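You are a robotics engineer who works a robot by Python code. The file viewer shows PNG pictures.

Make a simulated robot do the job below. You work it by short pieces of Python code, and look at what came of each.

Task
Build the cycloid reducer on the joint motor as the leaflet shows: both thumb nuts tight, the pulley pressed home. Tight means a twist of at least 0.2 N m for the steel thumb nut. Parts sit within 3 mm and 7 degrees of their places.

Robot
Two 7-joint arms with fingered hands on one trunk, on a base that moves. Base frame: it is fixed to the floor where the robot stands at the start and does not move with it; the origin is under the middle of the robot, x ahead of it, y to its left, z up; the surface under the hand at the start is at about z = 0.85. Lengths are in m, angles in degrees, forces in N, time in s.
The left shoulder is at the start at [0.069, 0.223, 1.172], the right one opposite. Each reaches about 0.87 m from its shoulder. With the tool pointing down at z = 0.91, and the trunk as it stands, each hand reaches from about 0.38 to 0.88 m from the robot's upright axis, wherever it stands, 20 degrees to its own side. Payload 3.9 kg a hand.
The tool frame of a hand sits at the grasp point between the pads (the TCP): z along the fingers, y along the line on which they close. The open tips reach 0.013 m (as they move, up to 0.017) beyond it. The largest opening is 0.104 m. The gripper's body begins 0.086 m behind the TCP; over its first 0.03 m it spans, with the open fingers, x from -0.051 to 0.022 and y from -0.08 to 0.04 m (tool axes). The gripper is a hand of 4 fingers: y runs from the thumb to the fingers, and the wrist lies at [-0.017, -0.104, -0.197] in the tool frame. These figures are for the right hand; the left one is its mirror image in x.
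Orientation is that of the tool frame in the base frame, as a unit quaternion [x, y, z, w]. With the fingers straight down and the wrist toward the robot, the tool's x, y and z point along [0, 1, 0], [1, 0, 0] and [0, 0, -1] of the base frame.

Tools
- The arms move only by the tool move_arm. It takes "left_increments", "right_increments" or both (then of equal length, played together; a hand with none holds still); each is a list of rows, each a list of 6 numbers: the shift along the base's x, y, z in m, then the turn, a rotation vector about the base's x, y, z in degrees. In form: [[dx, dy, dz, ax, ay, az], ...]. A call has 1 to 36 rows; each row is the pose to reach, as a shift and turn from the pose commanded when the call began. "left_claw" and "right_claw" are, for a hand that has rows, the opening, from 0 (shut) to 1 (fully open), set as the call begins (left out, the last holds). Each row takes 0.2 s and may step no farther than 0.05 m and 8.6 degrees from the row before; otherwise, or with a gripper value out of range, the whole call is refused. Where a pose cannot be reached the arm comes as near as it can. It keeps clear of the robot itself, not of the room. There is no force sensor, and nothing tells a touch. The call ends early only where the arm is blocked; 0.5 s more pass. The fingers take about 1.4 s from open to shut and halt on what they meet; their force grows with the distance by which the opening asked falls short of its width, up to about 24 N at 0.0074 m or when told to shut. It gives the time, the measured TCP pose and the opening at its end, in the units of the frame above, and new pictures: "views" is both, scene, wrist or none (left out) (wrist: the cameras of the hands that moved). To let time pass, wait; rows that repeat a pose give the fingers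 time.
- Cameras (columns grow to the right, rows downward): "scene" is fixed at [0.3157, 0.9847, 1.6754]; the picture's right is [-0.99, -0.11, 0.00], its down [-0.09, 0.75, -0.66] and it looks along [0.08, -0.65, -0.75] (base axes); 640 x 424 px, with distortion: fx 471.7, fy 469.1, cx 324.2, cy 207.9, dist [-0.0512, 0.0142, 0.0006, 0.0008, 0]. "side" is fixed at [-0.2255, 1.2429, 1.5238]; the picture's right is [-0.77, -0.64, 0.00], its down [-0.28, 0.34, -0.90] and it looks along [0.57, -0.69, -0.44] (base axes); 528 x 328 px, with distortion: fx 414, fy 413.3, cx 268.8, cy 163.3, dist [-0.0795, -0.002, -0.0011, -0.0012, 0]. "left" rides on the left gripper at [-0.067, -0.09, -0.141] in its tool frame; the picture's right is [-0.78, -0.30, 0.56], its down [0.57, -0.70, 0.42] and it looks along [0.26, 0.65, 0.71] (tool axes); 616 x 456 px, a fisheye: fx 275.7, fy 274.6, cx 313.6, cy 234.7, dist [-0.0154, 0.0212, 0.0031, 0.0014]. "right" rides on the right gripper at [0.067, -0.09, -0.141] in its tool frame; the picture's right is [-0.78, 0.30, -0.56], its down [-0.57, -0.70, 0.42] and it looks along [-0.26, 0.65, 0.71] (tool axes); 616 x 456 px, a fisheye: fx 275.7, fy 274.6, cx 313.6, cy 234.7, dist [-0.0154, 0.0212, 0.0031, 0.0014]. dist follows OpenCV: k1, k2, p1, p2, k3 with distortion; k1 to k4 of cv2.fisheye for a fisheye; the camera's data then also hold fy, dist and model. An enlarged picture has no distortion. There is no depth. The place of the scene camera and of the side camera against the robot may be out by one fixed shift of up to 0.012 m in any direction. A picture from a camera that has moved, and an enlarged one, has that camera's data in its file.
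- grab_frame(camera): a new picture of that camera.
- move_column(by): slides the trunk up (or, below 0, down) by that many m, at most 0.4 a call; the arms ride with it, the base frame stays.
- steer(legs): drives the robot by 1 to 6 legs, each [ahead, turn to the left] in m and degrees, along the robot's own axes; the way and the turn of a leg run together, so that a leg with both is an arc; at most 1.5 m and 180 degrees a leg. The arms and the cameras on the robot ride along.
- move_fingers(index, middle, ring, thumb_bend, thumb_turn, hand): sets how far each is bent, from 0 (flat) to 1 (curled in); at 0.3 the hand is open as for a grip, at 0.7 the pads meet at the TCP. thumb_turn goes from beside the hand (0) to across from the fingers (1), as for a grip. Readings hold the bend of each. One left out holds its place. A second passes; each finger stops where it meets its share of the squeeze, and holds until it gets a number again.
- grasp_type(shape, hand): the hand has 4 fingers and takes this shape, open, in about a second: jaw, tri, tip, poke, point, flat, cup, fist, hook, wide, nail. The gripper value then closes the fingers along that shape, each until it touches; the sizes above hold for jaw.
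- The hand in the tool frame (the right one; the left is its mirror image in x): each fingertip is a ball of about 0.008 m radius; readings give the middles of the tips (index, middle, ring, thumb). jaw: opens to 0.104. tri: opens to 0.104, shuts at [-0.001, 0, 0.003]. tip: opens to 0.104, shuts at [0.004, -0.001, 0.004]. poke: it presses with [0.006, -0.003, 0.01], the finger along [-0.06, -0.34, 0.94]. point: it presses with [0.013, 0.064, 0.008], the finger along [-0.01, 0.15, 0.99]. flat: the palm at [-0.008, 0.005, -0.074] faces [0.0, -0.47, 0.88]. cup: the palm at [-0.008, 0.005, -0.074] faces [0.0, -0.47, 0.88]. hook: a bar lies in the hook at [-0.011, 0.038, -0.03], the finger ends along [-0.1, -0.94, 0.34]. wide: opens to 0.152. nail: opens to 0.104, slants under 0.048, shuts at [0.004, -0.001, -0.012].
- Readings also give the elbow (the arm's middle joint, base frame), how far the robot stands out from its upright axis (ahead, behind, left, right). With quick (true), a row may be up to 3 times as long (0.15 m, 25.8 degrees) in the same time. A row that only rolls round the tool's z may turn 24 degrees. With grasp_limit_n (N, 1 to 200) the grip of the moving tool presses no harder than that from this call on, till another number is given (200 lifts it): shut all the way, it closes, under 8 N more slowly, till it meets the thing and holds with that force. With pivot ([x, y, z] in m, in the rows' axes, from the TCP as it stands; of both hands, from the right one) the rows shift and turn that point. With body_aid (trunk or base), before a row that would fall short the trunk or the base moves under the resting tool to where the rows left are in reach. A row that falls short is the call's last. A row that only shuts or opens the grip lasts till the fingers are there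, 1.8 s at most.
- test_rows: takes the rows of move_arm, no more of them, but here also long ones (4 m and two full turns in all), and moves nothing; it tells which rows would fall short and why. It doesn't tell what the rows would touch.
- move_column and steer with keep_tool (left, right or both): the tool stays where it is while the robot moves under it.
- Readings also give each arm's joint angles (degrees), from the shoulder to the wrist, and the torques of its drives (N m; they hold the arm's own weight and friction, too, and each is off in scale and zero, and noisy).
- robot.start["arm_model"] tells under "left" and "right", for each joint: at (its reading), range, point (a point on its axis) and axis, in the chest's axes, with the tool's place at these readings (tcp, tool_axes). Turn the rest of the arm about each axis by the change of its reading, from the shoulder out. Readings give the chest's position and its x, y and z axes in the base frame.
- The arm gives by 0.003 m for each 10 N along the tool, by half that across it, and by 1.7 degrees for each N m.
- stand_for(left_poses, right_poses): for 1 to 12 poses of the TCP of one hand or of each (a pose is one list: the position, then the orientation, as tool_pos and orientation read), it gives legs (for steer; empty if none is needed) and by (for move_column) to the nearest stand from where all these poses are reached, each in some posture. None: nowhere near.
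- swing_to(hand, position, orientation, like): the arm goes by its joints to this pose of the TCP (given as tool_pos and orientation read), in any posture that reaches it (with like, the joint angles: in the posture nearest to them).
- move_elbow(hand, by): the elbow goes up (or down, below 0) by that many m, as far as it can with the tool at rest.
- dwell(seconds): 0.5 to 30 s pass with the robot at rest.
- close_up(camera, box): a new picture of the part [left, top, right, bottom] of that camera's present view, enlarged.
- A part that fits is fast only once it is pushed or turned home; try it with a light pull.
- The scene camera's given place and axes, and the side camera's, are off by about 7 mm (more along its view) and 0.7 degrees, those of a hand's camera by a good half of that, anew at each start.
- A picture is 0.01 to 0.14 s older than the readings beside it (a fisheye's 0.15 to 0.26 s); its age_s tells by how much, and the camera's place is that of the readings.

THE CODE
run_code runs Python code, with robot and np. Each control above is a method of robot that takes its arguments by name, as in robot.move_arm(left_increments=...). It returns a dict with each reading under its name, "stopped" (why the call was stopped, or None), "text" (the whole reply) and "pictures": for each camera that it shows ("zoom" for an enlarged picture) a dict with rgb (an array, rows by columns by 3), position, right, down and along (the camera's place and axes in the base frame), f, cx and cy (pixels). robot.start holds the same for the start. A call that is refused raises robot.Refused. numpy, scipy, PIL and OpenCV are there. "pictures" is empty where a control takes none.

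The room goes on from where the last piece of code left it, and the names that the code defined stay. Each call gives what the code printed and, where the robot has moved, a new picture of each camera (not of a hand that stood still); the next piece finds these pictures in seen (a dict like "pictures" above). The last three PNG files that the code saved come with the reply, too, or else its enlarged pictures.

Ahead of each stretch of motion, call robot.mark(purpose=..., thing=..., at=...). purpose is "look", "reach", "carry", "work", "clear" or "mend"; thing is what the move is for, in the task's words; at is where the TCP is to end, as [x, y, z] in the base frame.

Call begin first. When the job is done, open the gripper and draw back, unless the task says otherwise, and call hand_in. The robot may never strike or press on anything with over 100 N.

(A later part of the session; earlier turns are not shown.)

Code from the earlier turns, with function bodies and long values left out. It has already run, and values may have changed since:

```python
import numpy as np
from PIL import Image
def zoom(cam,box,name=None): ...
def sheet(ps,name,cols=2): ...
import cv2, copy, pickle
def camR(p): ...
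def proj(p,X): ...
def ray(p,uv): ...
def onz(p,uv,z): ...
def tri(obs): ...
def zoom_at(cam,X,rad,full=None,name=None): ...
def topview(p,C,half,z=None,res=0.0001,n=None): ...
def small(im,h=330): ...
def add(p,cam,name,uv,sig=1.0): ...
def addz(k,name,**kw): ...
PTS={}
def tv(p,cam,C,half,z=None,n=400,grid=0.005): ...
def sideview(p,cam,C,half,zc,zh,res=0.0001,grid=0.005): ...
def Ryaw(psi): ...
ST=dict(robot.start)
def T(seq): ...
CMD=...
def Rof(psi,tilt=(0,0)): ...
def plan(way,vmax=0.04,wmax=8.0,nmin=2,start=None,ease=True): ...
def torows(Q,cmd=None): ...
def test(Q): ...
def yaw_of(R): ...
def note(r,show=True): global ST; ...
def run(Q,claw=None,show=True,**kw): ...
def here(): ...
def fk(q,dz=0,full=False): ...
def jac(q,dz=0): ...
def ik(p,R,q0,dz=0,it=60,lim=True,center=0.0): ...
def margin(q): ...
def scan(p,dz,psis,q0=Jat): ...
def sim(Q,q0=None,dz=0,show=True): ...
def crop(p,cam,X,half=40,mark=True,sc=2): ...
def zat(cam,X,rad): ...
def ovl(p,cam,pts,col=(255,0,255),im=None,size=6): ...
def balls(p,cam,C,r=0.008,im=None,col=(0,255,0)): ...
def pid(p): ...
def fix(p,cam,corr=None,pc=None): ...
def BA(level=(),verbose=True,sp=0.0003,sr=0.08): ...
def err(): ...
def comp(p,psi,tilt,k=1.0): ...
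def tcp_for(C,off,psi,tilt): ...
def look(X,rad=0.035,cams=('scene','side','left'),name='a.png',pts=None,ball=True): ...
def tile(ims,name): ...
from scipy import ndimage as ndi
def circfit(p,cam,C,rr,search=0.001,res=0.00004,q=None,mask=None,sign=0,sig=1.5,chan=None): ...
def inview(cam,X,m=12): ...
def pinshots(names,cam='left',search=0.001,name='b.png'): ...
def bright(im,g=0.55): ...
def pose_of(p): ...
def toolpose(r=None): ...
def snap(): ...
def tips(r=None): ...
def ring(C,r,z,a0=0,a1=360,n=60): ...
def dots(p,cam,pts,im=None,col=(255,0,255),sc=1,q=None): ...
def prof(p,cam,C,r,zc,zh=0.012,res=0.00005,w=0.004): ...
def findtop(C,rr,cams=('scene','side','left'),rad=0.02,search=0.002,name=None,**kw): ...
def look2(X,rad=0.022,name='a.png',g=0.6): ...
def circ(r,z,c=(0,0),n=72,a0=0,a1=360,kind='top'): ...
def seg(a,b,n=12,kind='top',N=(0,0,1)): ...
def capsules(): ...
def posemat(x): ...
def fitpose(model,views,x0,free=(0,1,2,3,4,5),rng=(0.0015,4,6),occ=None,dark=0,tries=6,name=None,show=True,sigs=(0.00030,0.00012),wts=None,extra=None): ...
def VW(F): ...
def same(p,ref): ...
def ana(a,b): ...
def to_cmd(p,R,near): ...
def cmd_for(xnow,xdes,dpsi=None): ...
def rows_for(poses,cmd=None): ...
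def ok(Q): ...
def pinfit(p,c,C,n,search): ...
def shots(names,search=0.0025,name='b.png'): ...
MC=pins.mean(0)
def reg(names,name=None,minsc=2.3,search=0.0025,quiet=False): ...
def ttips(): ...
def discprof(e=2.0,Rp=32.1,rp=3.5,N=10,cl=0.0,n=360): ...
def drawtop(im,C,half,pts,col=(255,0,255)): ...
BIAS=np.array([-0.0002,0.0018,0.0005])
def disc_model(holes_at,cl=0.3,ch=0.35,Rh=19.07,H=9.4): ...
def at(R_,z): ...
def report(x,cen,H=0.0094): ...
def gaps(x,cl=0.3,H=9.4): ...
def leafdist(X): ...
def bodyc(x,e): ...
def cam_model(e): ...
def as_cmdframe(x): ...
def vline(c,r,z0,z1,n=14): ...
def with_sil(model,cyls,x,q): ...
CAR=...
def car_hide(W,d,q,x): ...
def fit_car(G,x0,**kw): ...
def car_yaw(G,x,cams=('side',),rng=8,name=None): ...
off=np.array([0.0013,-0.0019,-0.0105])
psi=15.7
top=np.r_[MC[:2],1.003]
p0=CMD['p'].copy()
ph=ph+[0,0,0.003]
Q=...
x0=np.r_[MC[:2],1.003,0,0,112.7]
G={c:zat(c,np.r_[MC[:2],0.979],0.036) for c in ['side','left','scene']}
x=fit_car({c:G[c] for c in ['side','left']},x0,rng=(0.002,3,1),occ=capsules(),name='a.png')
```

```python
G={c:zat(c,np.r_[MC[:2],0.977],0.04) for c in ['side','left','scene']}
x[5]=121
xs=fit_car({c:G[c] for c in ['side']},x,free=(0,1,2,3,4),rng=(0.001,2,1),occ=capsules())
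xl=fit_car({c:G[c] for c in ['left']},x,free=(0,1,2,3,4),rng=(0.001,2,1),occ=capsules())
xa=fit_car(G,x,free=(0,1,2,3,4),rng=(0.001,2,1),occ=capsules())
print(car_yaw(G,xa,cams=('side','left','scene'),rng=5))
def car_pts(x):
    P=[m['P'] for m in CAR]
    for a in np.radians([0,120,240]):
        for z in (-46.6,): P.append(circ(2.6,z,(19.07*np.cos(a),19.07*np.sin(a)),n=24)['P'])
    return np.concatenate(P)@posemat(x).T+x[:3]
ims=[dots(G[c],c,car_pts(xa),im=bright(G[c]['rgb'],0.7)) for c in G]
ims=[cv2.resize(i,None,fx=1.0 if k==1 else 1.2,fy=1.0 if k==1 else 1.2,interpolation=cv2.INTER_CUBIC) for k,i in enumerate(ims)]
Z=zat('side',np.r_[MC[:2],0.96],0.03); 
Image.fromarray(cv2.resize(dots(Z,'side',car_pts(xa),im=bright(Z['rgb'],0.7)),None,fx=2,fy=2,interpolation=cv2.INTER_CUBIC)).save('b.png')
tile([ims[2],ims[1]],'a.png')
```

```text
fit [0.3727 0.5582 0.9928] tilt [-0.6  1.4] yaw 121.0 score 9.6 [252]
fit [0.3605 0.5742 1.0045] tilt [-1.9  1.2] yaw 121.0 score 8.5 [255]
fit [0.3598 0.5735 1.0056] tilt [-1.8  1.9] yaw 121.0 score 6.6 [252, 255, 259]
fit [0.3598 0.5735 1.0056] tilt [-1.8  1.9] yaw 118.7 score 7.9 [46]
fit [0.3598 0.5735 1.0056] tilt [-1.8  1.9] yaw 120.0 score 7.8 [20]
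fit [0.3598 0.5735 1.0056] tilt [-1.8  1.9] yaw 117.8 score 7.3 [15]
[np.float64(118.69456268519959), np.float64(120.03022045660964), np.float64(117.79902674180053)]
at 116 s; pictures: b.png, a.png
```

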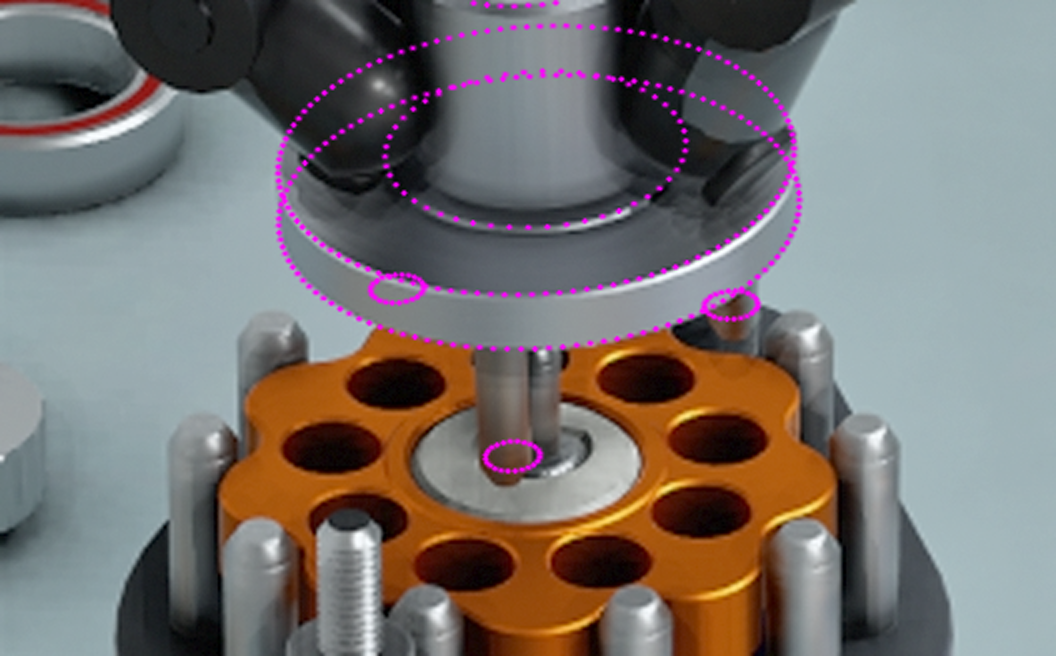

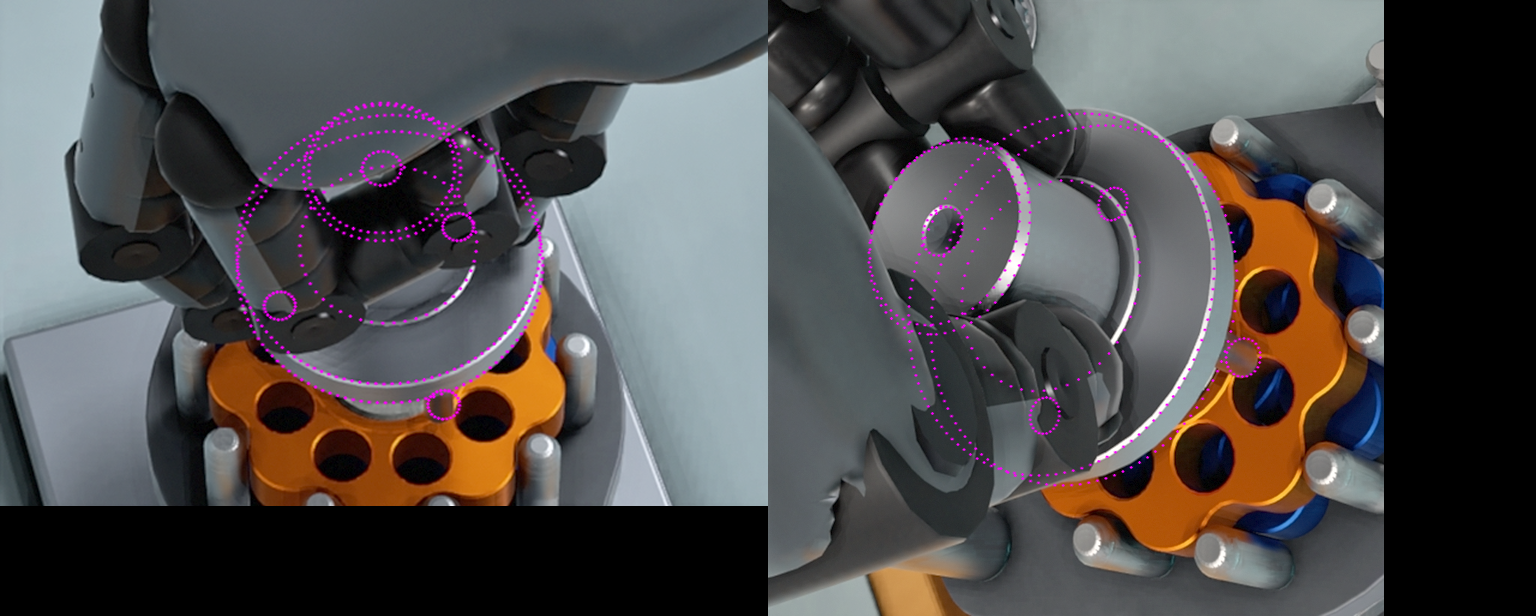

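```python
for m in CAR: print(m['kind'],len(m['P']),np.round(np.hypot(*m['P'][0,:2])*1000,2),np.round(m['P'][0,2]*1000,2))
for m in CAR:
    if m['P'][0,2]<-0.030: m['P'][:,2]=-0.0300
x0=np.array([0.3605,0.5742,1.0045,-1.9,1.2,119])
for cams in (['left'],['side','left'],['side','left','scene']):
    xa=fit_car({c:G[c] for c in cams},x0,rng=(0.0006,1.2,1),occ=capsules()); report(xa,MC[:2],0.048)
xa=fit_car({c:G[c] for c in ['side','left']},x0,rng=(0.0006,1.2,1),occ=capsules(),name='a.png')
print(car_yaw(G,xa,cams=('side','left','scene'),rng=3))
```

```text
top 24 3.1 0.0
top 60 11.6 0.0
near 60 12.5 -0.9
top 120 24.7 -25.0
near 120 25.0 -30.8
near 50 14.4 -24.0
fit [0.3598 0.5733 1.0059] tilt [-1.9  1.6] yaw 119.0 score 8.4 [254]
top [ 0.1   1.03 56.41] tilt 2.5 low side 49 bottom [-1.26 -0.55  8.46]
fit [0.3594 0.5739 1.0052] tilt [-2.5 -0.2] yaw 119.0 score 7.2 [254, 254]
top [-0.36  1.63 55.66] tilt 2.5 low side 95 bottom [-0.19 -0.45  7.71]
fit [0.3601 0.5738 1.005 ] tilt [-2.2  1.9] yaw 119.0 score 6.4 [254, 254, 259]
top [ 0.39  1.54 55.46] tilt 2.9 low side 49 bottom [-1.18 -0.26  7.52]
fit [0.3594 0.5739 1.0052] tilt [-2.5 -0.2] yaw 119.0 score 7.2 [254, 254]
fit [0.3594 0.5739 1.0052] tilt [-2.5 -0.2] yaw 120.7 score 7.9 [43]
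fit [0.3594 0.5739 1.0052] tilt [-2.5 -0.2] yaw 117.0 score 7.9 [19]
fit [0.3594 0.5739 1.0052] tilt [-2.5 -0.2] yaw 121.5 score 7.2 [14]
[np.float64(120.74387818271873), np.float64(117.00206645809168), np.float64(121.48267693246804)]
at 116 s; pictures: a.png
```

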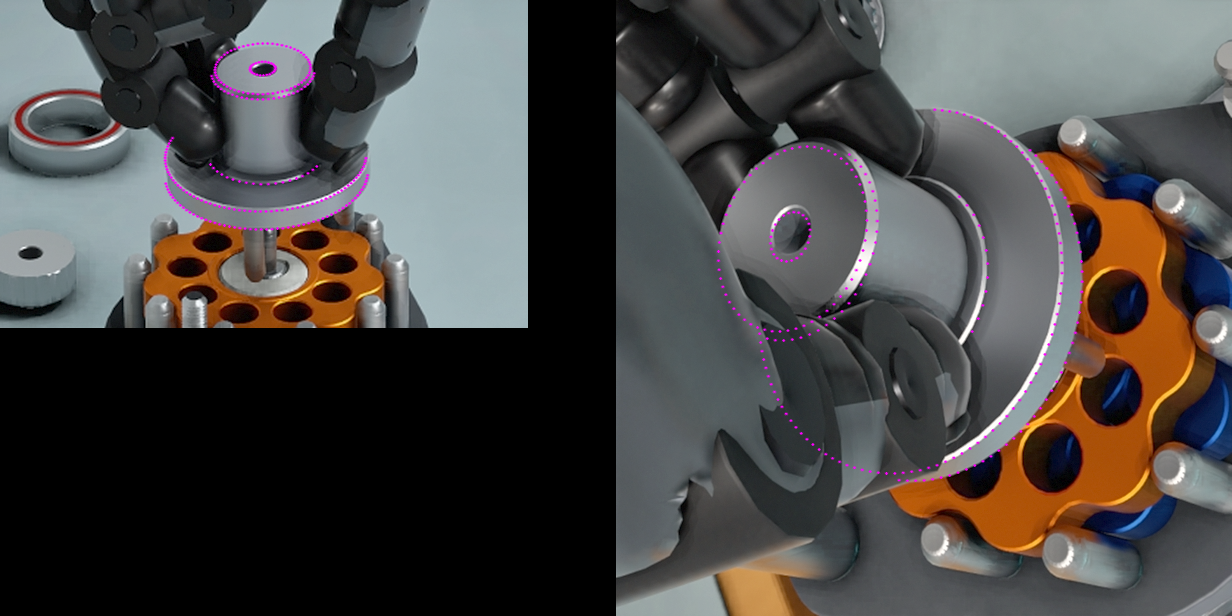

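```python
for m in CAR:
    if m['P'][0,2]<-0.0299: m['P'][:,2]=-0.0305
xnow=np.array([0.3604,0.5740,1.0047,-1.8,1.2,119.3])
xdes=np.r_[MC[0]-0.0001,MC[1]+0.0002,0.9972,0,0,112.7]
c=cmd_for(xnow,xdes); print(c,CMD)
Q=plan([c],vmax=0.004,wmax=3)
r=run(Q)
snap()
reg(['pin0','pin1','pin2','pin3','pin4','stud1','nutA','nutB'],search=0.003)
G={c:zat(c,np.r_[MC[:2],0.970],0.04) for c in ['side','left','scene']}
for cams in (['left'],['side','left']):
    xa=fit_car({c:G[c] for c in cams},xdes,rng=(0.001,1.5,1),occ=capsules()); report(xa,MC[:2],0.048)
print(car_yaw(G,xa,cams=('side','left','scene'),rng=3))
ims=[dots(G[c],c,car_pts(xa),im=bright(G[c]['rgb'],0.7)) for c in G]
tile([ims[2],ims[0],ims[1]],'a.png')
```

```text
(array([0.361 , 0.5683, 0.9874]), 9.10000000034069, array([-1.6423,  1.4081])) {'p': array([0.3621, 0.5697, 0.995 ]), 'R': array([[-0.2706,  0.9627,  0.    ],
       [ 0.9627,  0.2706,  0.    ],
       [ 0.    ,  0.    , -1.    ]]), 'psi': 15.7, 'tilt': array([0., 0.])}
t 117.6 pos [0.3601, 0.5691, 0.9861] err mm [-0.9  0.8 -1.3] rot err [-0.43  0.36 -0.18] w 0.0145 stopped None
tool [0.3593 0.5688 0.9866] yaw 8.98 err mm [-1.8  0.5 -0.8] yaw -0.10 tilt [ 0.11 -0.34]
pin0 [-1.44 -2.56] s 4.5 | pin1 [-1.42 -2.47] s 4.1 | pin2 [-1.32 -2.42] s 3.5 | pin3 [-1.16 -2.45] s 3.6 | pin4 [-1.06 -2.54] s 4.2 | stud1 [-1.75 -2.52] s 3.1 | nutA [-2.41 -1.8 ] s 3.8 | nutB [-1.62 -3.32] s 4.0 | 
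reg [0.02 0.04 0.36] [1.09 2.45 0.69] res [0.5 0.2 0.3 0.3 0.  0.6 0.5 0.5]
fit [0.3595 0.5721 0.9967] tilt [-0.1  0.1] yaw 112.7 score 8.0 [252]
top [-0.21 -0.15 47.21] tilt 0.2 low side 38 bottom [-0.32 -0.23 -0.79]
fit [0.3588 0.571  0.9986] tilt [0.9 0.3] yaw 112.7 score 7.3 [261, 252]
top [-0.88 -1.21 49.1 ] tilt 0.9 low side -74 bottom [-1.09 -0.48  1.11]
fit [0.3588 0.571  0.9986] tilt [0.9 0.3] yaw 113.1 score 8.7 [52]
fit [0.3588 0.571  0.9986] tilt [0.9 0.3] yaw 113.3 score 8.3 [19]
fit [0.3588 0.571  0.9986] tilt [0.9 0.3] yaw 111.1 score 7.3 [19]
[np.float64(113.07781185023946), np.float64(113.31758874347028), np.float64(111.13725667700962)]
at 118 s; pictures: scene, left, side, a.png
```

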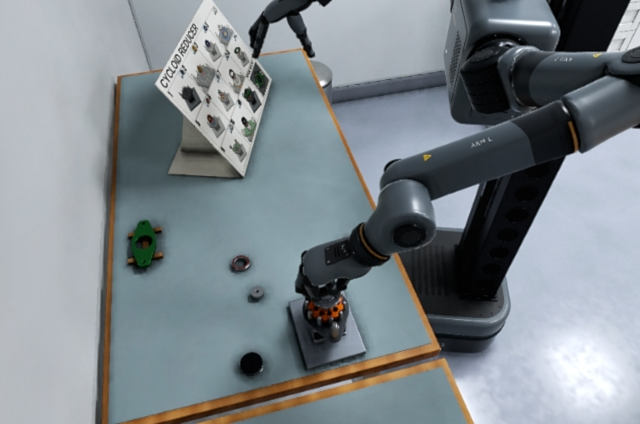

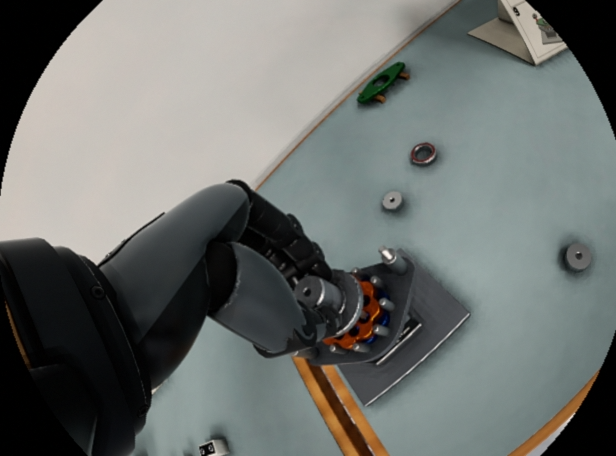

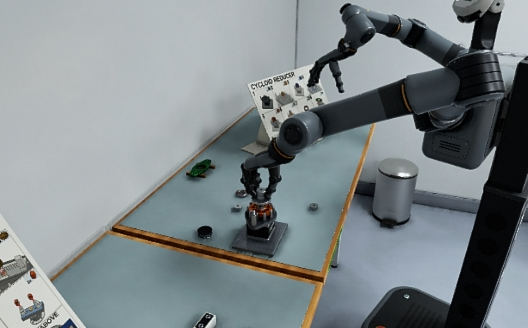

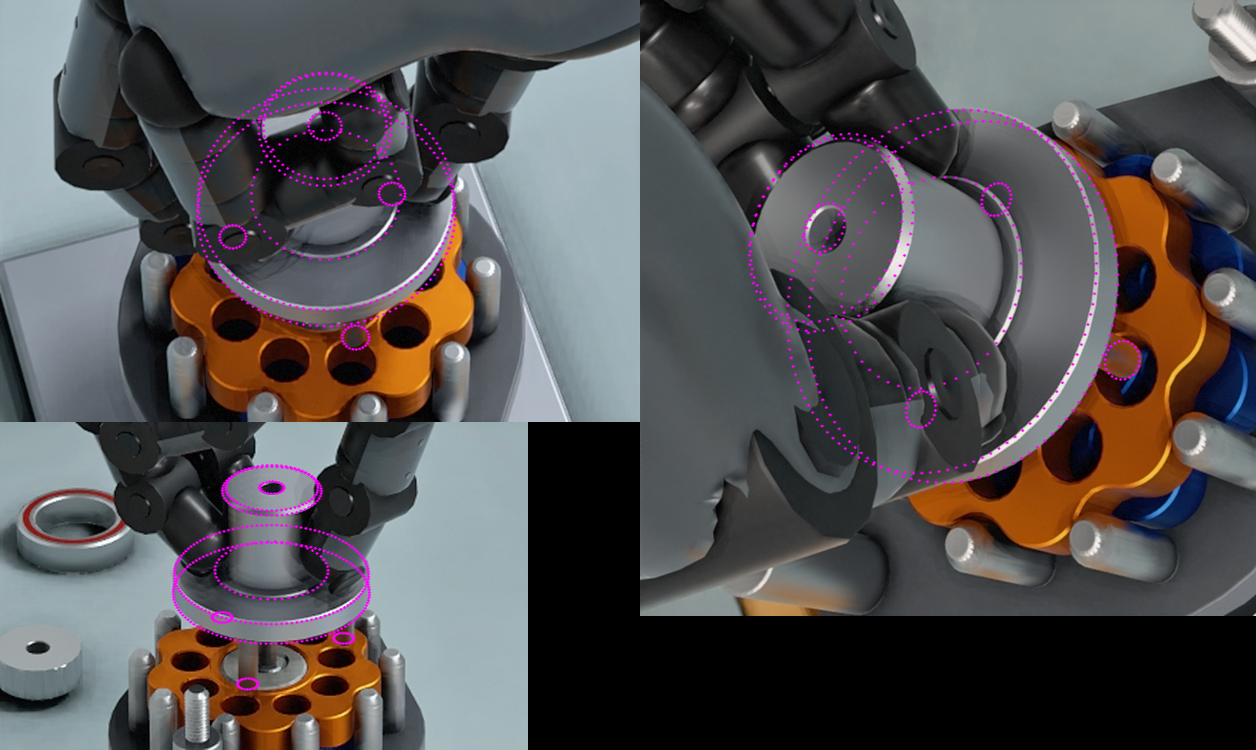

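```python
def car_fit2(x0,name='a.png',zc=None):
    G={'side':zat('side',x0[:3]-[0,0,0.026],0.031),'left':zat('left',x0[:3]-[0,0,0.018],0.033)}
    qs=fix(G['side'],'side')
    # side: outline of boss and flange
    mod=with_sil([circ(12.3,-0.3,n=60),circ(25,-30.1,n=100,kind='near'),circ(24.8,-25.2,n=100,kind='near')],[vline((0,0),12.5,-2,-9,20),vline((0,0),25,-25.8,-29.8,14)],x0,qs)
    xs=fitpose(mod,[(G['side'],qs)],x0,free=(0,2),rng=(0.001,1,1),tries=4)
    xl=fit_car({'left':G['left']},x0,rng=(0.0006,1,1),occ=capsules(),tries=4)
    # slide the left result along its line of sight to meet the side's lateral reading
    ql=fix(G['left'],'left'); mid=lambda x:x[:3]-0.016*posemat(x)[:,2]
    d=mid(xl)-ql['position']; d/=np.linalg.norm(d); rs=qs['right']; t=(mid(xs)-mid(xl))@rs/(d@rs)
    xm=xl.copy(); xm[:3]+=t*d; print('slide %.2f'%(t*1000),'vertical misfit in side %.2f'%(((mid(xs)-mid(xm))@qs['down'])*1000)); report(xm,MC[:2],0.048)
    tile([dots(G[c],c,car_pts(xm),im=bright(G[c]['rgb'],0.7)) for c in G],name); return xm,G
xm,G=car_fit2(np.array([0.3592,0.5716,0.9975,0,0.1,112.7]))
Image.fromarray(cv2.resize(dots(G['side'],'side',np.r_[car_pts(xm)[::3],[PTS['pin%d'%i] for i in range(10)],[PTS['stud2']]],im=bright(G['side']['rgb'],0.7)),None,fx=2,fy=2,interpolation=cv2.INTER_CUBIC)).save('b.png')
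```

```text
fit [0.3585 0.5716 0.9993] tilt [0.  0.1] yaw 112.7 score 6.1 [222]
fit [0.3595 0.5721 0.9966] tilt [-0.1  0. ] yaw 112.7 score 7.6 [252]
slide -1.94 vertical misfit in side -0.85
top [-0.97 -0.99 48.63] tilt 0.1 low side 78 bottom [-0.99 -1.07  0.63]
at 118 s; pictures: a.png, b.png
```

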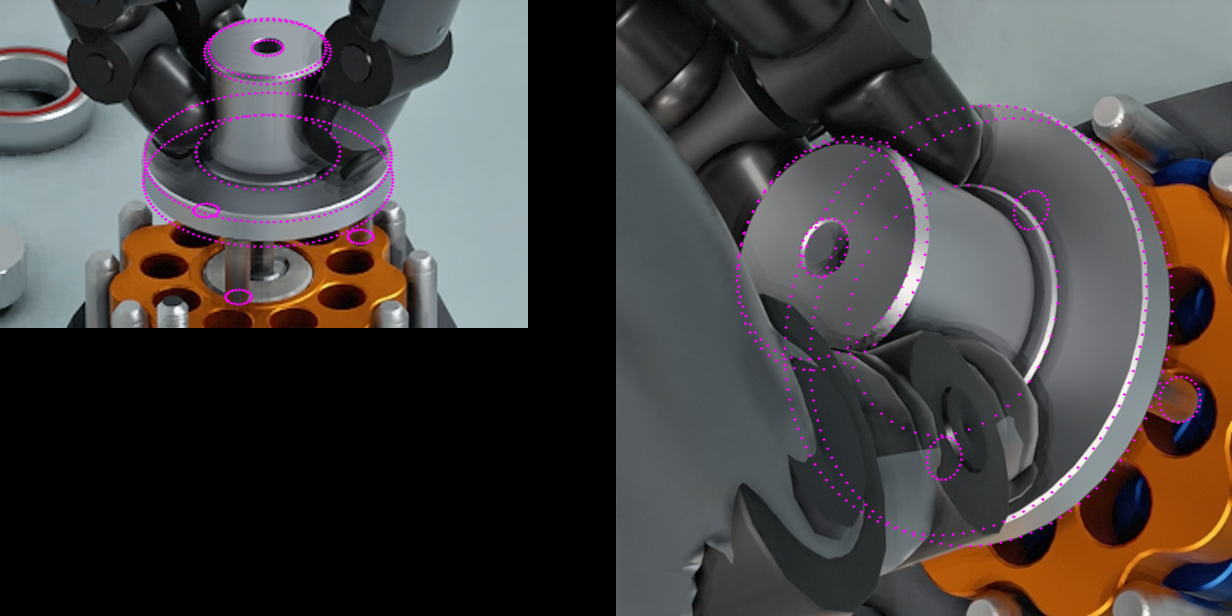

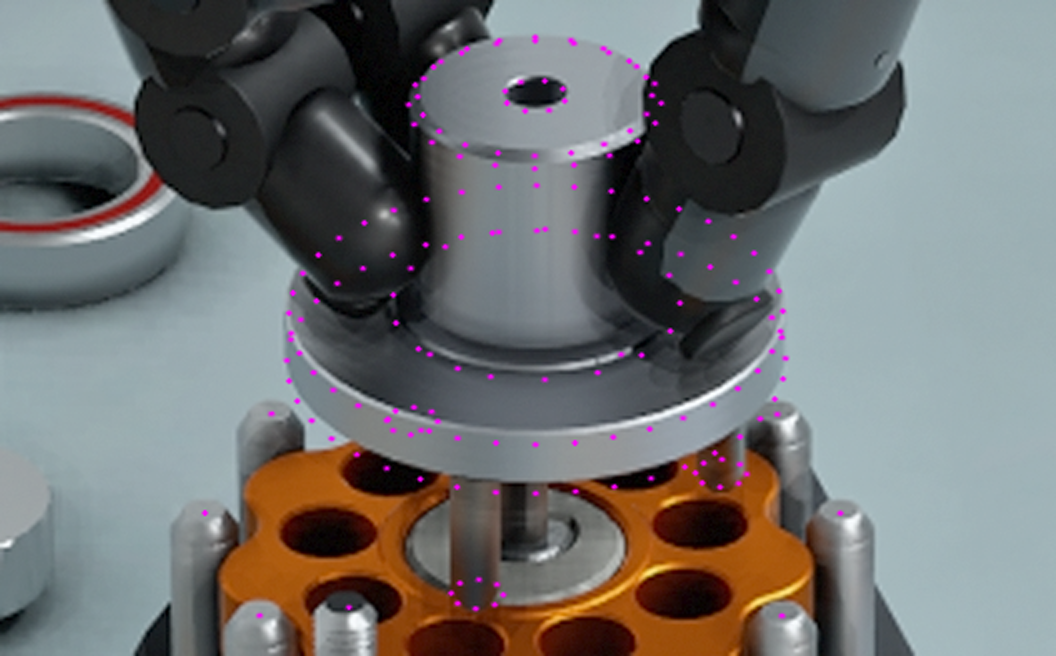

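```python
def prep(p,q,X,sig=0.00014):
    ppm=np.linalg.norm(proj(q,X+0.001*q['right'])-proj(q,X))/0.001
    g=np.sqrt(p['rgb'].astype(np.float32)/255)*255; s=max(sig*ppm,0.8)
    gs=ndi.gaussian_filter(g,(s,s,0)); gy,gx=np.gradient(gs,axis=(0,1)); return np.concatenate([gx,gy],2)*max(s,1.5)
def escore(q,Gd,W,T):
    uv=proj(q,W); tt=proj(q,W+1e-5*T)-uv; tt/=np.linalg.norm(tt,axis=1,keepdims=True); nn=np.c_[-tt[:,1],tt[:,0]]
    S=np.stack([ndi.map_coordinates(Gd[:,:,k],[uv[:,1],uv[:,0]],order=1,mode='nearest') for k in range(6)],1)
    e=S[:,:3]*nn[:,:1]+S[:,3:]*nn[:,1:]; return e
import matplotlib
G['scene']=zat('scene',xm[:3]-[0,0,0.028],0.031)
def prof(c,x,r,a0,a1,zs):
    p=G[c]; q=fix(p,c); Gd=prep(p,q,x[:3]); R=posemat(x); out=[]
    for z in zs:
        m=circ(r,z,n=25,a0=a0-x[5],a1=a1-x[5]); e=escore(q,Gd,m['P']@R.T+x[:3],m['T']@R.T); out.append(e.mean())
    out=np.array(out); pk=[i for i in range(1,len(zs)-1) if abs(out[i])>1.5 and abs(out[i])>=abs(out[i-1]) and abs(out[i])>=abs(out[i+1])]
    return [(round(zs[i],2),round(out[i],1)) for i in pk]
for c in G:
    q=fix(G[c],c); d=q['position']-xm[:3]; az=np.degrees(np.arctan2(d[1],d[0])); print(c,'az %.0f el %.0f'%(az,np.degrees(np.arcsin(d[2]/np.linalg.norm(d)))))
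    for da in (-50,-25,0,25,50):
        print('  flange',da,prof(c,xm,25,az+da-10,az+da+10,np.arange(-33,-21,0.05)))
    print('  ring',prof(c,xm,14.5,az-15,az+15,np.arange(-28,-20,0.05)))
    print('  boss',prof(c,xm,12.5,az-15,az+15,np.arange(-4,4,0.05)))
    print('  far',prof(c,xm,11.6,az+165,az+195,np.arange(-4,4,0.05)))
```

```text
Traceback (most recent call last):
  File "code102", line 9, in <module>
    import matplotlib
ModuleNotFoundError: No module named 'matplotlib'
at 118 s; pictures: none, as the robot has not moved
```

```python
G['scene']=zat('scene',xm[:3]-[0,0,0.028],0.031)
def prof(c,x,r,a0,a1,zs):
    p=G[c]; q=fix(p,c); Gd=prep(p,q,x[:3]); R=posemat(x); out=[]
    for z in zs:
        m=circ(r,z,n=25,a0=a0-x[5],a1=a1-x[5]); e=escore(q,Gd,m['P']@R.T+x[:3],m['T']@R.T); out.append(e.mean())
    out=np.array(out); pk=[i for i in range(1,len(zs)-1) if abs(out[i])>1.5 and abs(out[i])>=abs(out[i-1]) and abs(out[i])>=abs(out[i+1])]
    return ' '.join('%.2f(%.0f)'%(zs[i],out[i]) for i in pk)
for c in G:
    q=fix(G[c],c); d=q['position']-xm[:3]; az=np.degrees(np.arctan2(d[1],d[0])); print(c,'az %.0f el %.0f'%(az,np.degrees(np.arcsin(d[2]/np.linalg.norm(d)))))
    for da in (-50,-25,0,25,50):
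        print('  flange',da,prof(c,xm,25,az+da-10,az+da+10,np.arange(-33,-21,0.05)))
    print('  ring',prof(c,xm,14.5,az-15,az+15,np.arange(-28,-20,0.05)))
    print('  boss',prof(c,xm,12.5,az-15,az+15,np.arange(-4,4,0.05)))
    print('  far',prof(c,xm,11.6,az+165,az+195,np.arange(-4,4,0.05)))
```

```text
side az 131 el 30
  flange -50 -32.30(-6) -30.80(-5) -29.80(-7) -28.95(3) -24.05(-22) -23.10(54) -22.20(-5)
  flange -25 -32.65(6) -32.35(7) -29.25(-49) -23.95(-13) -23.15(36)
  flange 0 -30.80(9) -30.55(9) -29.30(-45) -24.00(-8) -23.15(21)
  flange 25 -32.45(-4) -31.50(26) -29.30(-72) -24.00(-27) -23.15(60) -22.35(-3)
  flange 50 -32.10(-3) -30.80(-2) -29.30(-37) -24.05(-36) -23.10(63) -21.30(4)
  ring -24.75(4) -23.70(9) -22.95(-29) -22.20(32) -20.25(-22)
  boss -0.30(6) 1.25(-11)
  far 0.25(6)
left az -132 el 49
  flange -50 -30.40(-47) -26.80(9) -24.95(-5) -23.45(12)
  flange -25 -30.10(-41) -24.80(-30) -23.50(56)
  flange 0 -30.00(-32) -24.75(-29) -23.55(42)
  flange 25 -29.95(-40) -24.70(-22) -23.45(26)
  flange 50 -31.80(5) -29.85(-17) -24.60(-22) -22.80(20)
  ring -26.55(4) -24.65(6) -23.75(-53) -22.55(37) -20.20(7)
  boss -1.20(-38) 1.15(43)
  far -0.25(-33) 2.05(5)
scene az 96 el 58
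  flange -50 -30.40(-38) -27.20(2) -26.95(2) -26.70(2) -24.90(-18) -23.15(39) -21.35(-2)
  flange -25 -32.00(4) -29.65(-34) -24.35(-28) -23.00(32)
  flange 0 -32.45(-14) -31.50(2) -29.85(-15) -23.95(-25) -22.70(26)
  flange 25 -32.65(-7) -29.25(-24) -23.55(-28) -22.15(35)
  flange 50 -32.60(6) -32.40(6) -31.85(5) -31.75(5) -31.55(5) -31.40(5) -31.25(5) -31.10(5) -30.60(5) -28.55(-56) -23.15(-36) -21.25(41)
  ring -27.30(2) -23.95(4) -22.95(-27) -21.70(27)
  boss 1.35(3)
  far
at 118 s; pictures: 737_zoom.png
```

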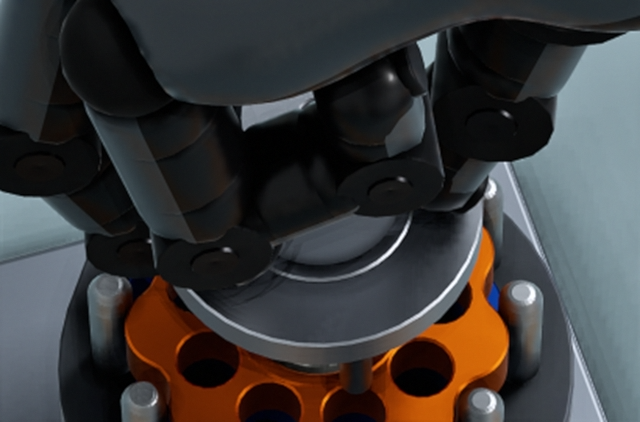

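```python
CAR=[circ(11.55,0,n=60),circ(12.5,-1.0,n=60,kind='near'),circ(24.5,-24.15,n=120),circ(25,-24.7,n=120,kind='near'),circ(25,-30.0,n=120,kind='near')]
for cams in (['left'],['side','left'],['side','left','scene'],['side','scene']):
    xa=fit_car({c:G[c] for c in cams},xm,rng=(0.001,1.2,1),occ=capsules(),sigs=(0.0002,0.0001),name='a.png' if len(cams)==3 else None); report(xa,MC[:2],0.048); report(xa,MC[:2],0.030)
```

```text
fit [0.3588 0.5713 0.9979] tilt [-0.1  0.1] yaw 112.7 score 9.0 [265]
top [-0.95 -0.89 48.36] tilt 0.2 low side 42 bottom [-1.05 -0.98  0.36]
top [-0.95 -0.89 48.36] tilt 0.2 low side 42 bottom [-1.01 -0.95 18.36]
fit [0.3588 0.5708 0.9984] tilt [0.7 0.8] yaw 112.7 score 8.2 [268, 265]
top [-0.87 -1.4  48.89] tilt 1.1 low side -42 bottom [-1.56 -0.77  0.9 ]
top [-0.87 -1.4  48.89] tilt 1.1 low side -42 bottom [-1.3  -1.01 18.9 ]
fit [0.3592 0.5707 0.9982] tilt [1.4 0.6] yaw 112.7 score 7.3 [268, 265, 271]
top [-0.52 -1.59 48.67] tilt 1.5 low side -67 bottom [-1.   -0.42  0.69]
top [-0.52 -1.59 48.67] tilt 1.5 low side -67 bottom [-0.82 -0.86 18.69]
fit [0.3592 0.5708 0.9983] tilt [0.8 0.2] yaw 112.7 score 8.3 [268, 271]
top [-0.52 -1.42 48.81] tilt 0.8 low side -75 bottom [-0.7  -0.76  0.81]
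top [-0.52 -1.42 48.81] tilt 0.8 low side -75 bottom [-0.63 -1.01 18.81]
at 118 s; pictures: a.png
```

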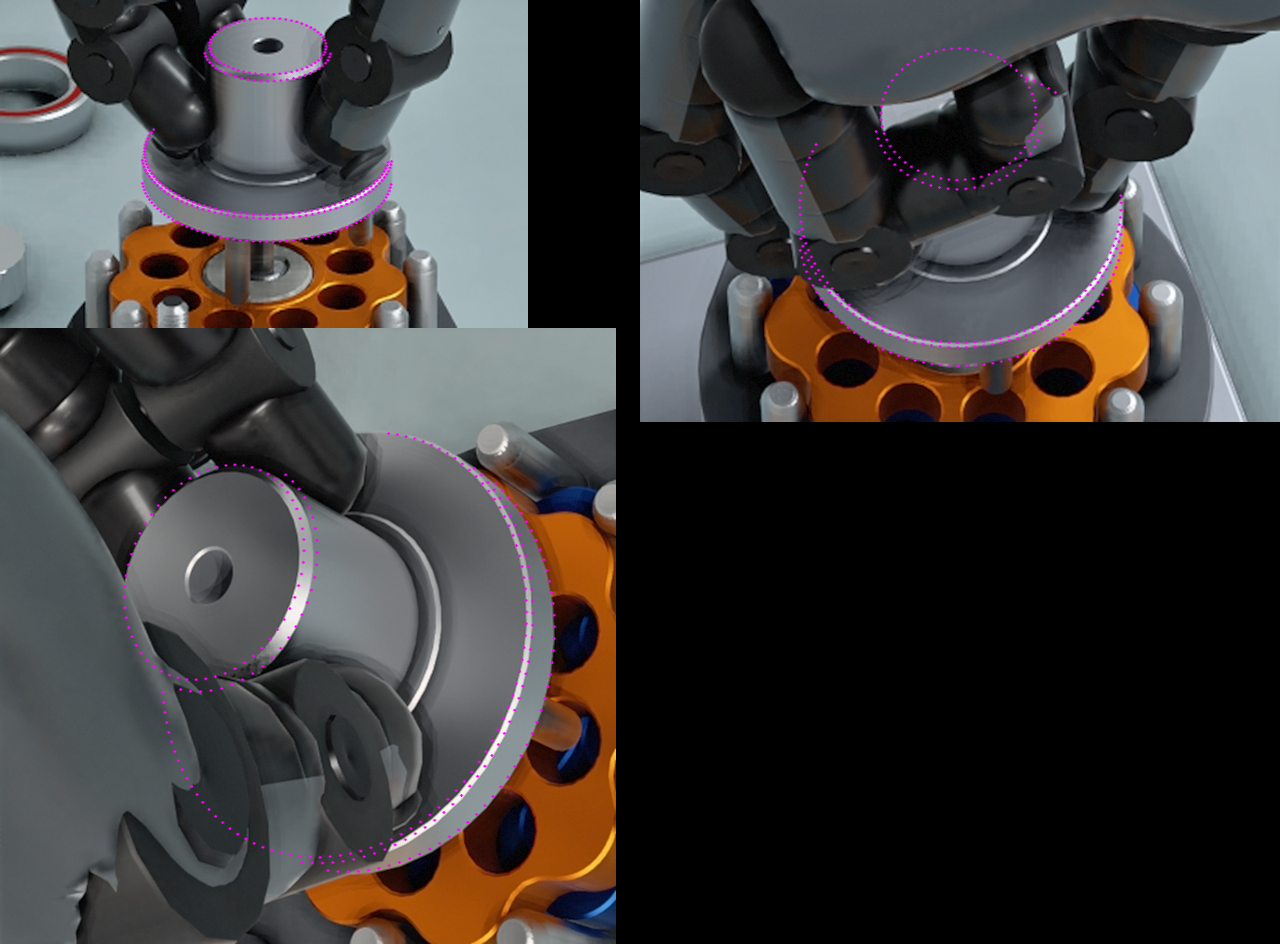

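```python
p0=CMD['p'].copy(); psi=CMD['psi']; tl=CMD['tilt'].copy()
Q=plan([(p0+[0.0008,0.0009,-0.0025],psi,tl),(p0+[0.0009,0.0011,-0.0072],psi,tl)],vmax=0.003)
r=run(Q)
snap()
reg(['pin0','pin1','pin2','pin3','pin4','stud1','nutA','nutB'],search=0.003)
def car_look(x0,name='a.png'):
    G={'side':zat('side',x0[:3]-[0,0,0.024],0.033),'left':zat('left',x0[:3]-[0,0,0.018],0.034),'scene':zat('scene',x0[:3]-[0,0,0.028],0.033)}
    for cams in (['left'],['side','scene'],['side','left','scene']):
        xa=fit_car({c:G[c] for c in cams},x0,rng=(0.001,1.0,1),occ=capsules(),sigs=(0.0002,0.0001),tries=4,show=False,name=name if len(cams)==3 else None); report(xa,MC[:2],0.030)
    return xa,G
xa,G=car_look(np.r_[MC[:2],0.9908,0,0,112.7])
```

```text
t 118.7 pos [0.3604, 0.5696, 0.9791] err mm [-1.5  0.2 -1.1] rot err [-0.34  0.29 -0.18] w 0.0142 stopped None
tool [0.3615 0.57   0.979 ] yaw 9.02 err mm [-0.4  0.6 -1.2] yaw -0.07 tilt [ 0.15 -0.36]
pin0 [ 0.06 -1.94] s 4.6 | pin1 [ 0.1 -2. ] s 3.4 | pin2 [ 0.21 -2.09] s 2.9 | pin3 [ 0.26 -2.22] s 3.1 | pin4 [ 0.22 -2.3 ] s 4.4 | stud1 [-0.22 -1.83] s 2.9 | nutA [ 0.46 -1.18] s 3.8 | nutB [ 0.19 -1.8 ] s 3.9 | 
reg [0.03 0.1  0.  ] [-0.48  1.62  1.02] res [0.6 0.2 0.4 0.3 0.1 0.7 0.2 0.5]
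top [-0.21 -0.29 41.07] tilt 0.1 low side 67 bottom [-0.24 -0.35 11.07]
top [-0.19 -0.98 41.05] tilt 1.0 low side -91 bottom [-0.19 -0.46 11.06]
top [-0.43 -0.52 41.44] tilt 0.3 low side -160 bottom [-0.27 -0.46 11.44]
at 119 s; pictures: scene, left, side, a.png
```

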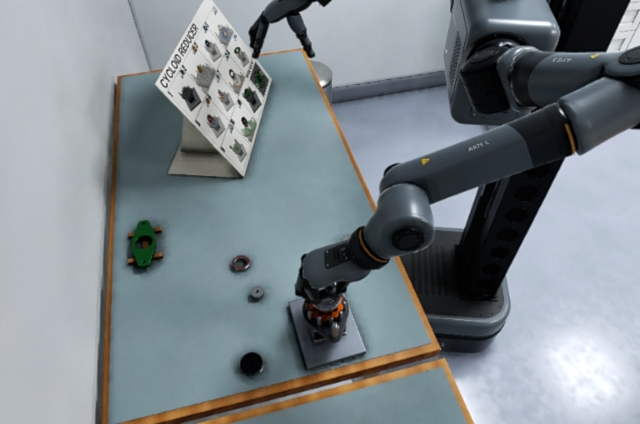

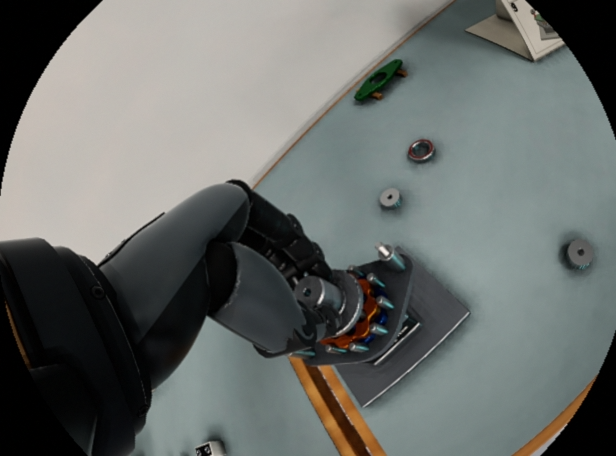

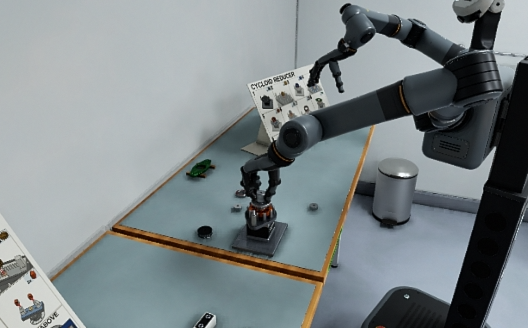

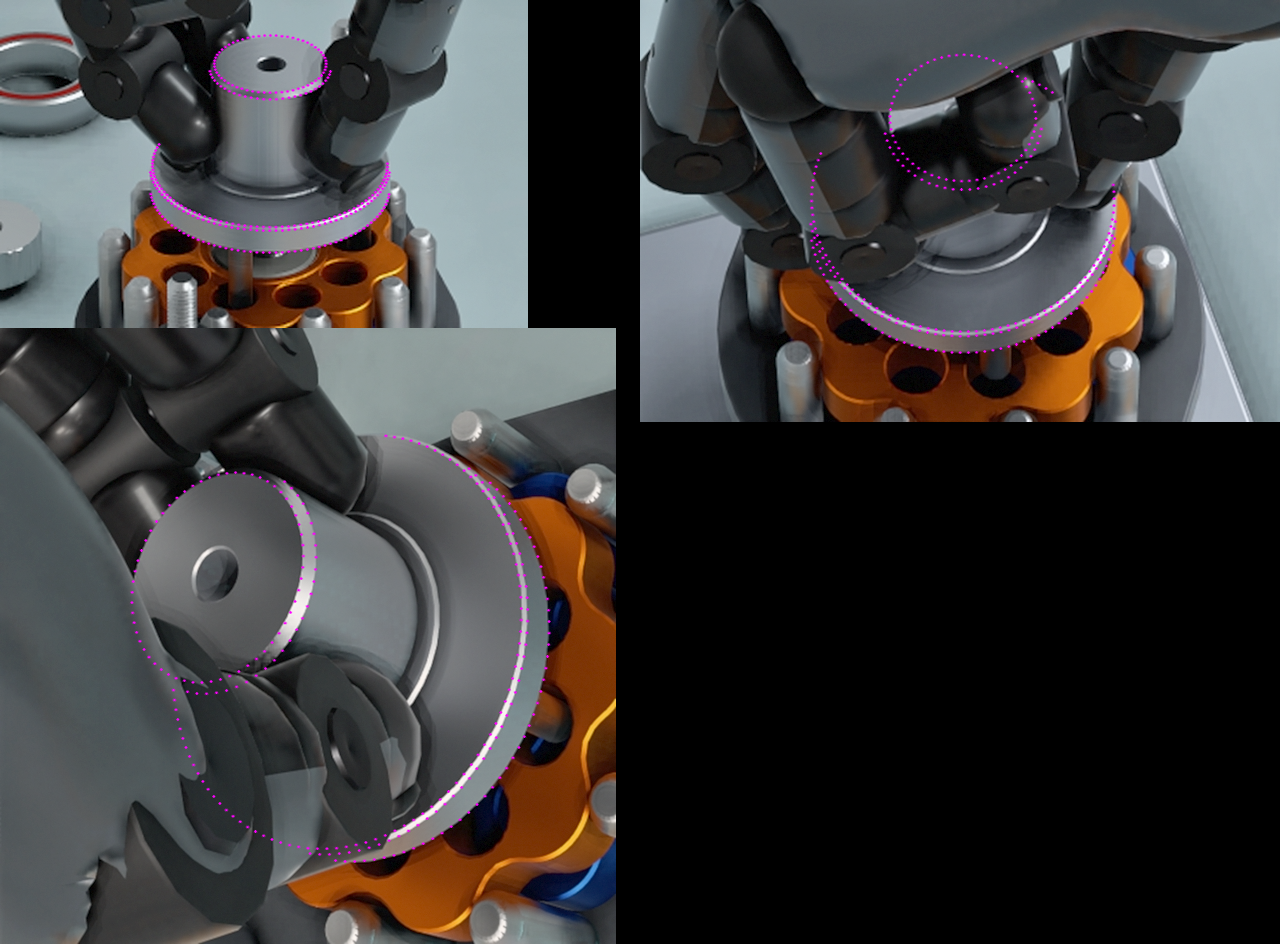

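```python
p0=CMD['p'].copy()
Q=plan([(p0+[0.0003,0.0005,-0.002],psi,tl),(p0+[0.0003,0.0005,-0.0135],psi,tl)],vmax=0.003)
t0=np.array(ST['left_torques']) if 'left_torques' in ST else None
r=run(Q)
snap()
print([k for k in ST if 'left' in k])
print(np.array(ST['left_fingertips'])*1000)
reg(['pin0','pin1','pin2','pin3','stud1','nutA','nutB'],search=0.003)
xa,G=car_look(np.r_[MC[:2],0.9785,0,0,112.7])
```

```text
t 120.4 pos [0.3613, 0.5702, 0.9657] err mm [-0.9  0.3 -1. ] rot err [-0.41  0.2  -0.09] w 0.0142 stopped None
tool [0.3634 0.5709 0.9666] yaw 8.98 err mm [ 1.1  1.  -0.1] yaw -0.10 tilt [ 0.08 -0.4 ]
['left_tool_pos', 'left_orientation', 'left_grip_width', 'left_shape', 'left_bend', 'left_fingertips', 'left_joint angles', 'left_joint torques', 'left_elbow', "left joints allow a turn about the tool's z of", 'trunk travel left (down, up)']
[[ -8.6  12.7   4.3]
 [ 10.9  11.6   4.2]
 [ 30.3  -5.5 -63.9]
 [  0.4 -19.2   3.4]]
pin0 [ 1.58 -1.34] s 4.3 | pin1 [ 1.58 -1.34] s 3.3 | pin2 [ 1.53 -1.45] s 2.9 | pin3 [ 1.54 -1.45] s 3.2 | stud1 [-3.14 -2.07] s 3.1 | nutA [ 1.66 -1.4 ] s 3.7 | nutB [ 2.26 -1.53] s 3.9 | 
reg [0.02 0.12 0.02] [-1.5   1.39 -0.07] res [ 0.4  0.5  0.5  0.3 38.8  0.2  0.8]
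top [ 0.34  0.54 27.64] tilt 0.6 low side 114 bottom [ 0.46  0.27 -2.36]
top [ 0.32  0.43 28.1 ] tilt 0.1 low side -86 bottom [ 0.31  0.48 -1.9 ]
top [ 0.34  0.29 27.96] tilt 0.1 low side -12 bottom [ 0.3   0.3  -2.04]
at 120 s; pictures: scene, left, side, a.png
```

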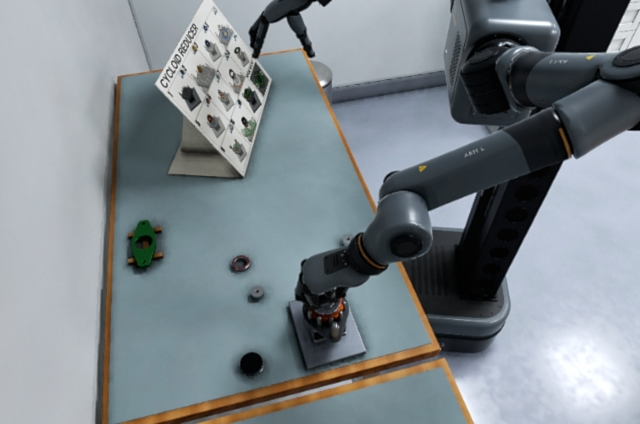

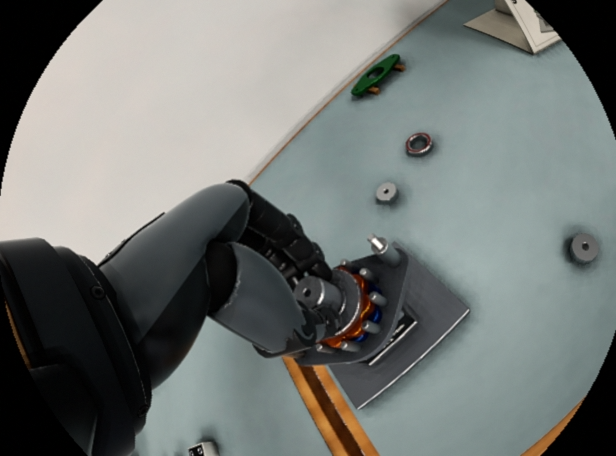

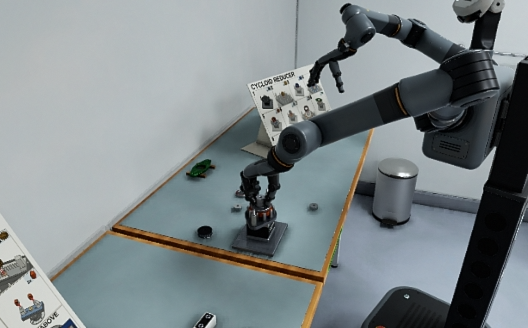

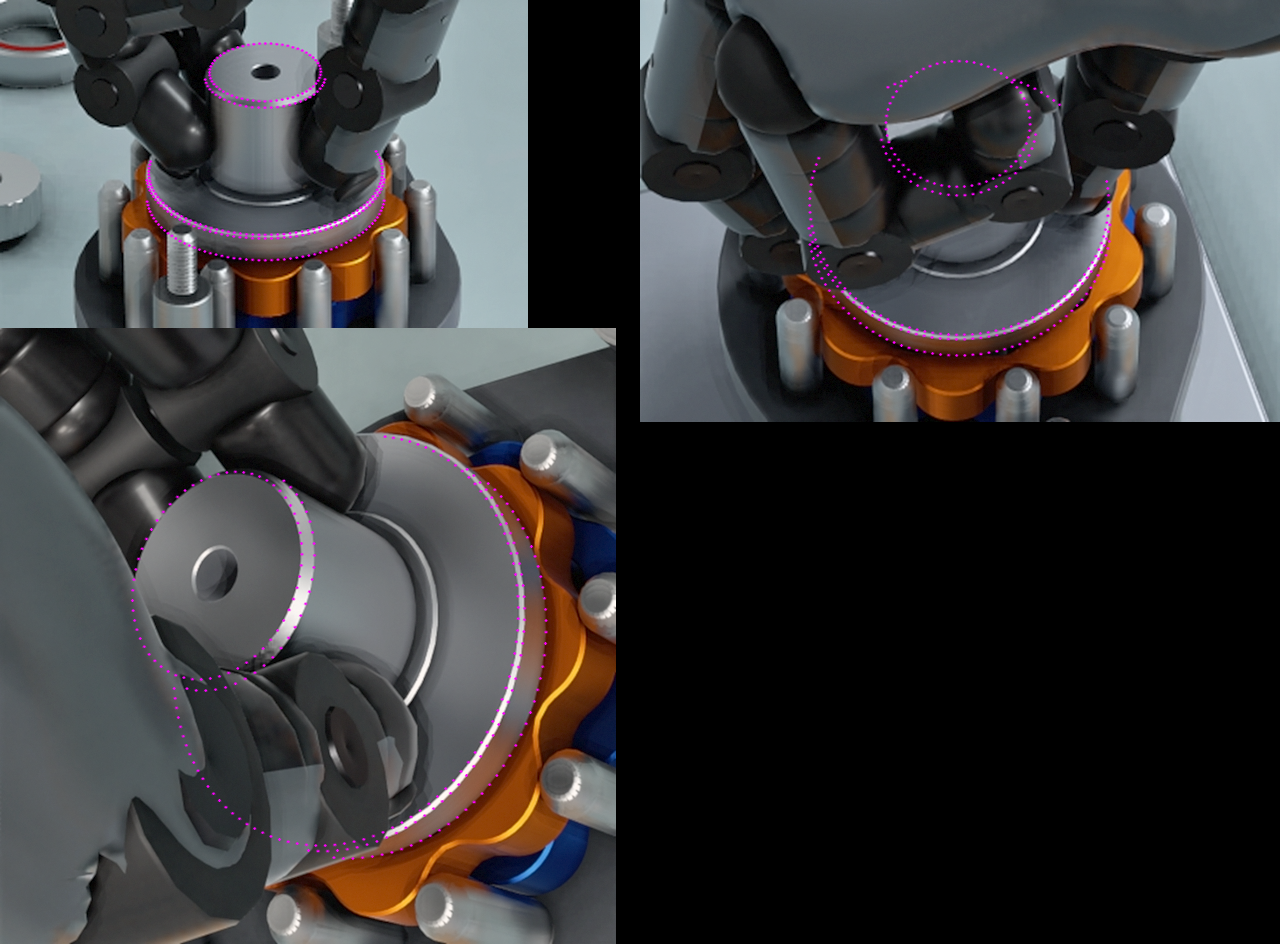

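```python
ZC=0.9775
B=PTS['bearing'].copy()
G={c:zat(c,B-[0,0,0.004],0.026) for c in ['scene','side','left']}
def rprof(p,c,x,z,a0,a1,rs,thr=2):
    q=fix(p,c); Gd=prep(p,q,x[:3],0.0001); R=posemat(x); out=[]
    for r_ in rs:
        m=circ(r_,z,n=25,a0=a0-x[5],a1=a1-x[5]); e=escore(q,Gd,m['P']@R.T+x[:3],m['T']@R.T); out.append(np.linalg.norm(e.mean(0)))
    out=np.array(out); pk=[i for i in range(1,len(rs)-1) if out[i]>thr and out[i]>=out[i-1] and out[i]>=out[i+1]]
    return ' '.join('%.2f(%.0f)'%(rs[i],out[i]) for i in pk)
xb=np.r_[B,0,0,0]
for c in G:
    q=fix(G[c],c); d=q['position']-xb[:3]; az=np.degrees(np.arctan2(d[1],d[0])); print(c,'az %.0f el %.0f'%(az,np.degrees(np.arcsin(d[2]/np.linalg.norm(d)))))
    for da in (0,90,180,270): print('  ',da,rprof(G[c],c,xb,0,az+da-12,az+da+12,np.arange(11,20,0.05),8))
    print('  z',prof(c,xb,18.5,az-15,az+15,np.arange(-13,2,0.05)))
tile([bright(G[c]['rgb'],0.7) for c in G],'a.png')
```

```text
scene az 114 el 54
   0 13.10(26) 14.50(60) 16.40(54) 19.00(9)
   90 11.25(13) 12.30(47) 14.25(57) 16.20(56) 17.50(11) 18.35(13)
   180 12.25(18) 14.55(53) 16.50(56)
   270 12.55(9) 14.80(59) 16.75(62) 18.85(68) 19.45(12)
  z -10.20(21) -9.10(-21) -0.75(-6)
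side az 134 el 31
   0 13.00(11) 14.75(66) 16.40(67) 19.90(19)
   90 16.75(17) 17.85(16)
   180 13.10(18) 14.15(13)
   270 12.65(39) 14.70(72) 16.65(84) 18.00(14)
  z -12.00(5) -10.20(26) -9.30(-5) -7.85(-10) -0.85(-12) 1.25(31)
left az 171 el 43
   0 12.55(52) 13.90(94) 15.80(87) 17.05(46) 18.70(71)
   90 12.80(37) 13.40(21) 14.70(78) 16.70(79) 17.95(24)
   180 12.65(73) 14.05(44) 15.40(86) 17.20(92) 18.50(21)
   270 13.00(23) 14.35(83) 16.30(83) 17.60(16) 18.35(56) 19.00(10)
  z -11.25(3) -9.15(32) -8.50(-30) -0.25(-35) 1.45(21)
at 120 s; pictures: a.png
```

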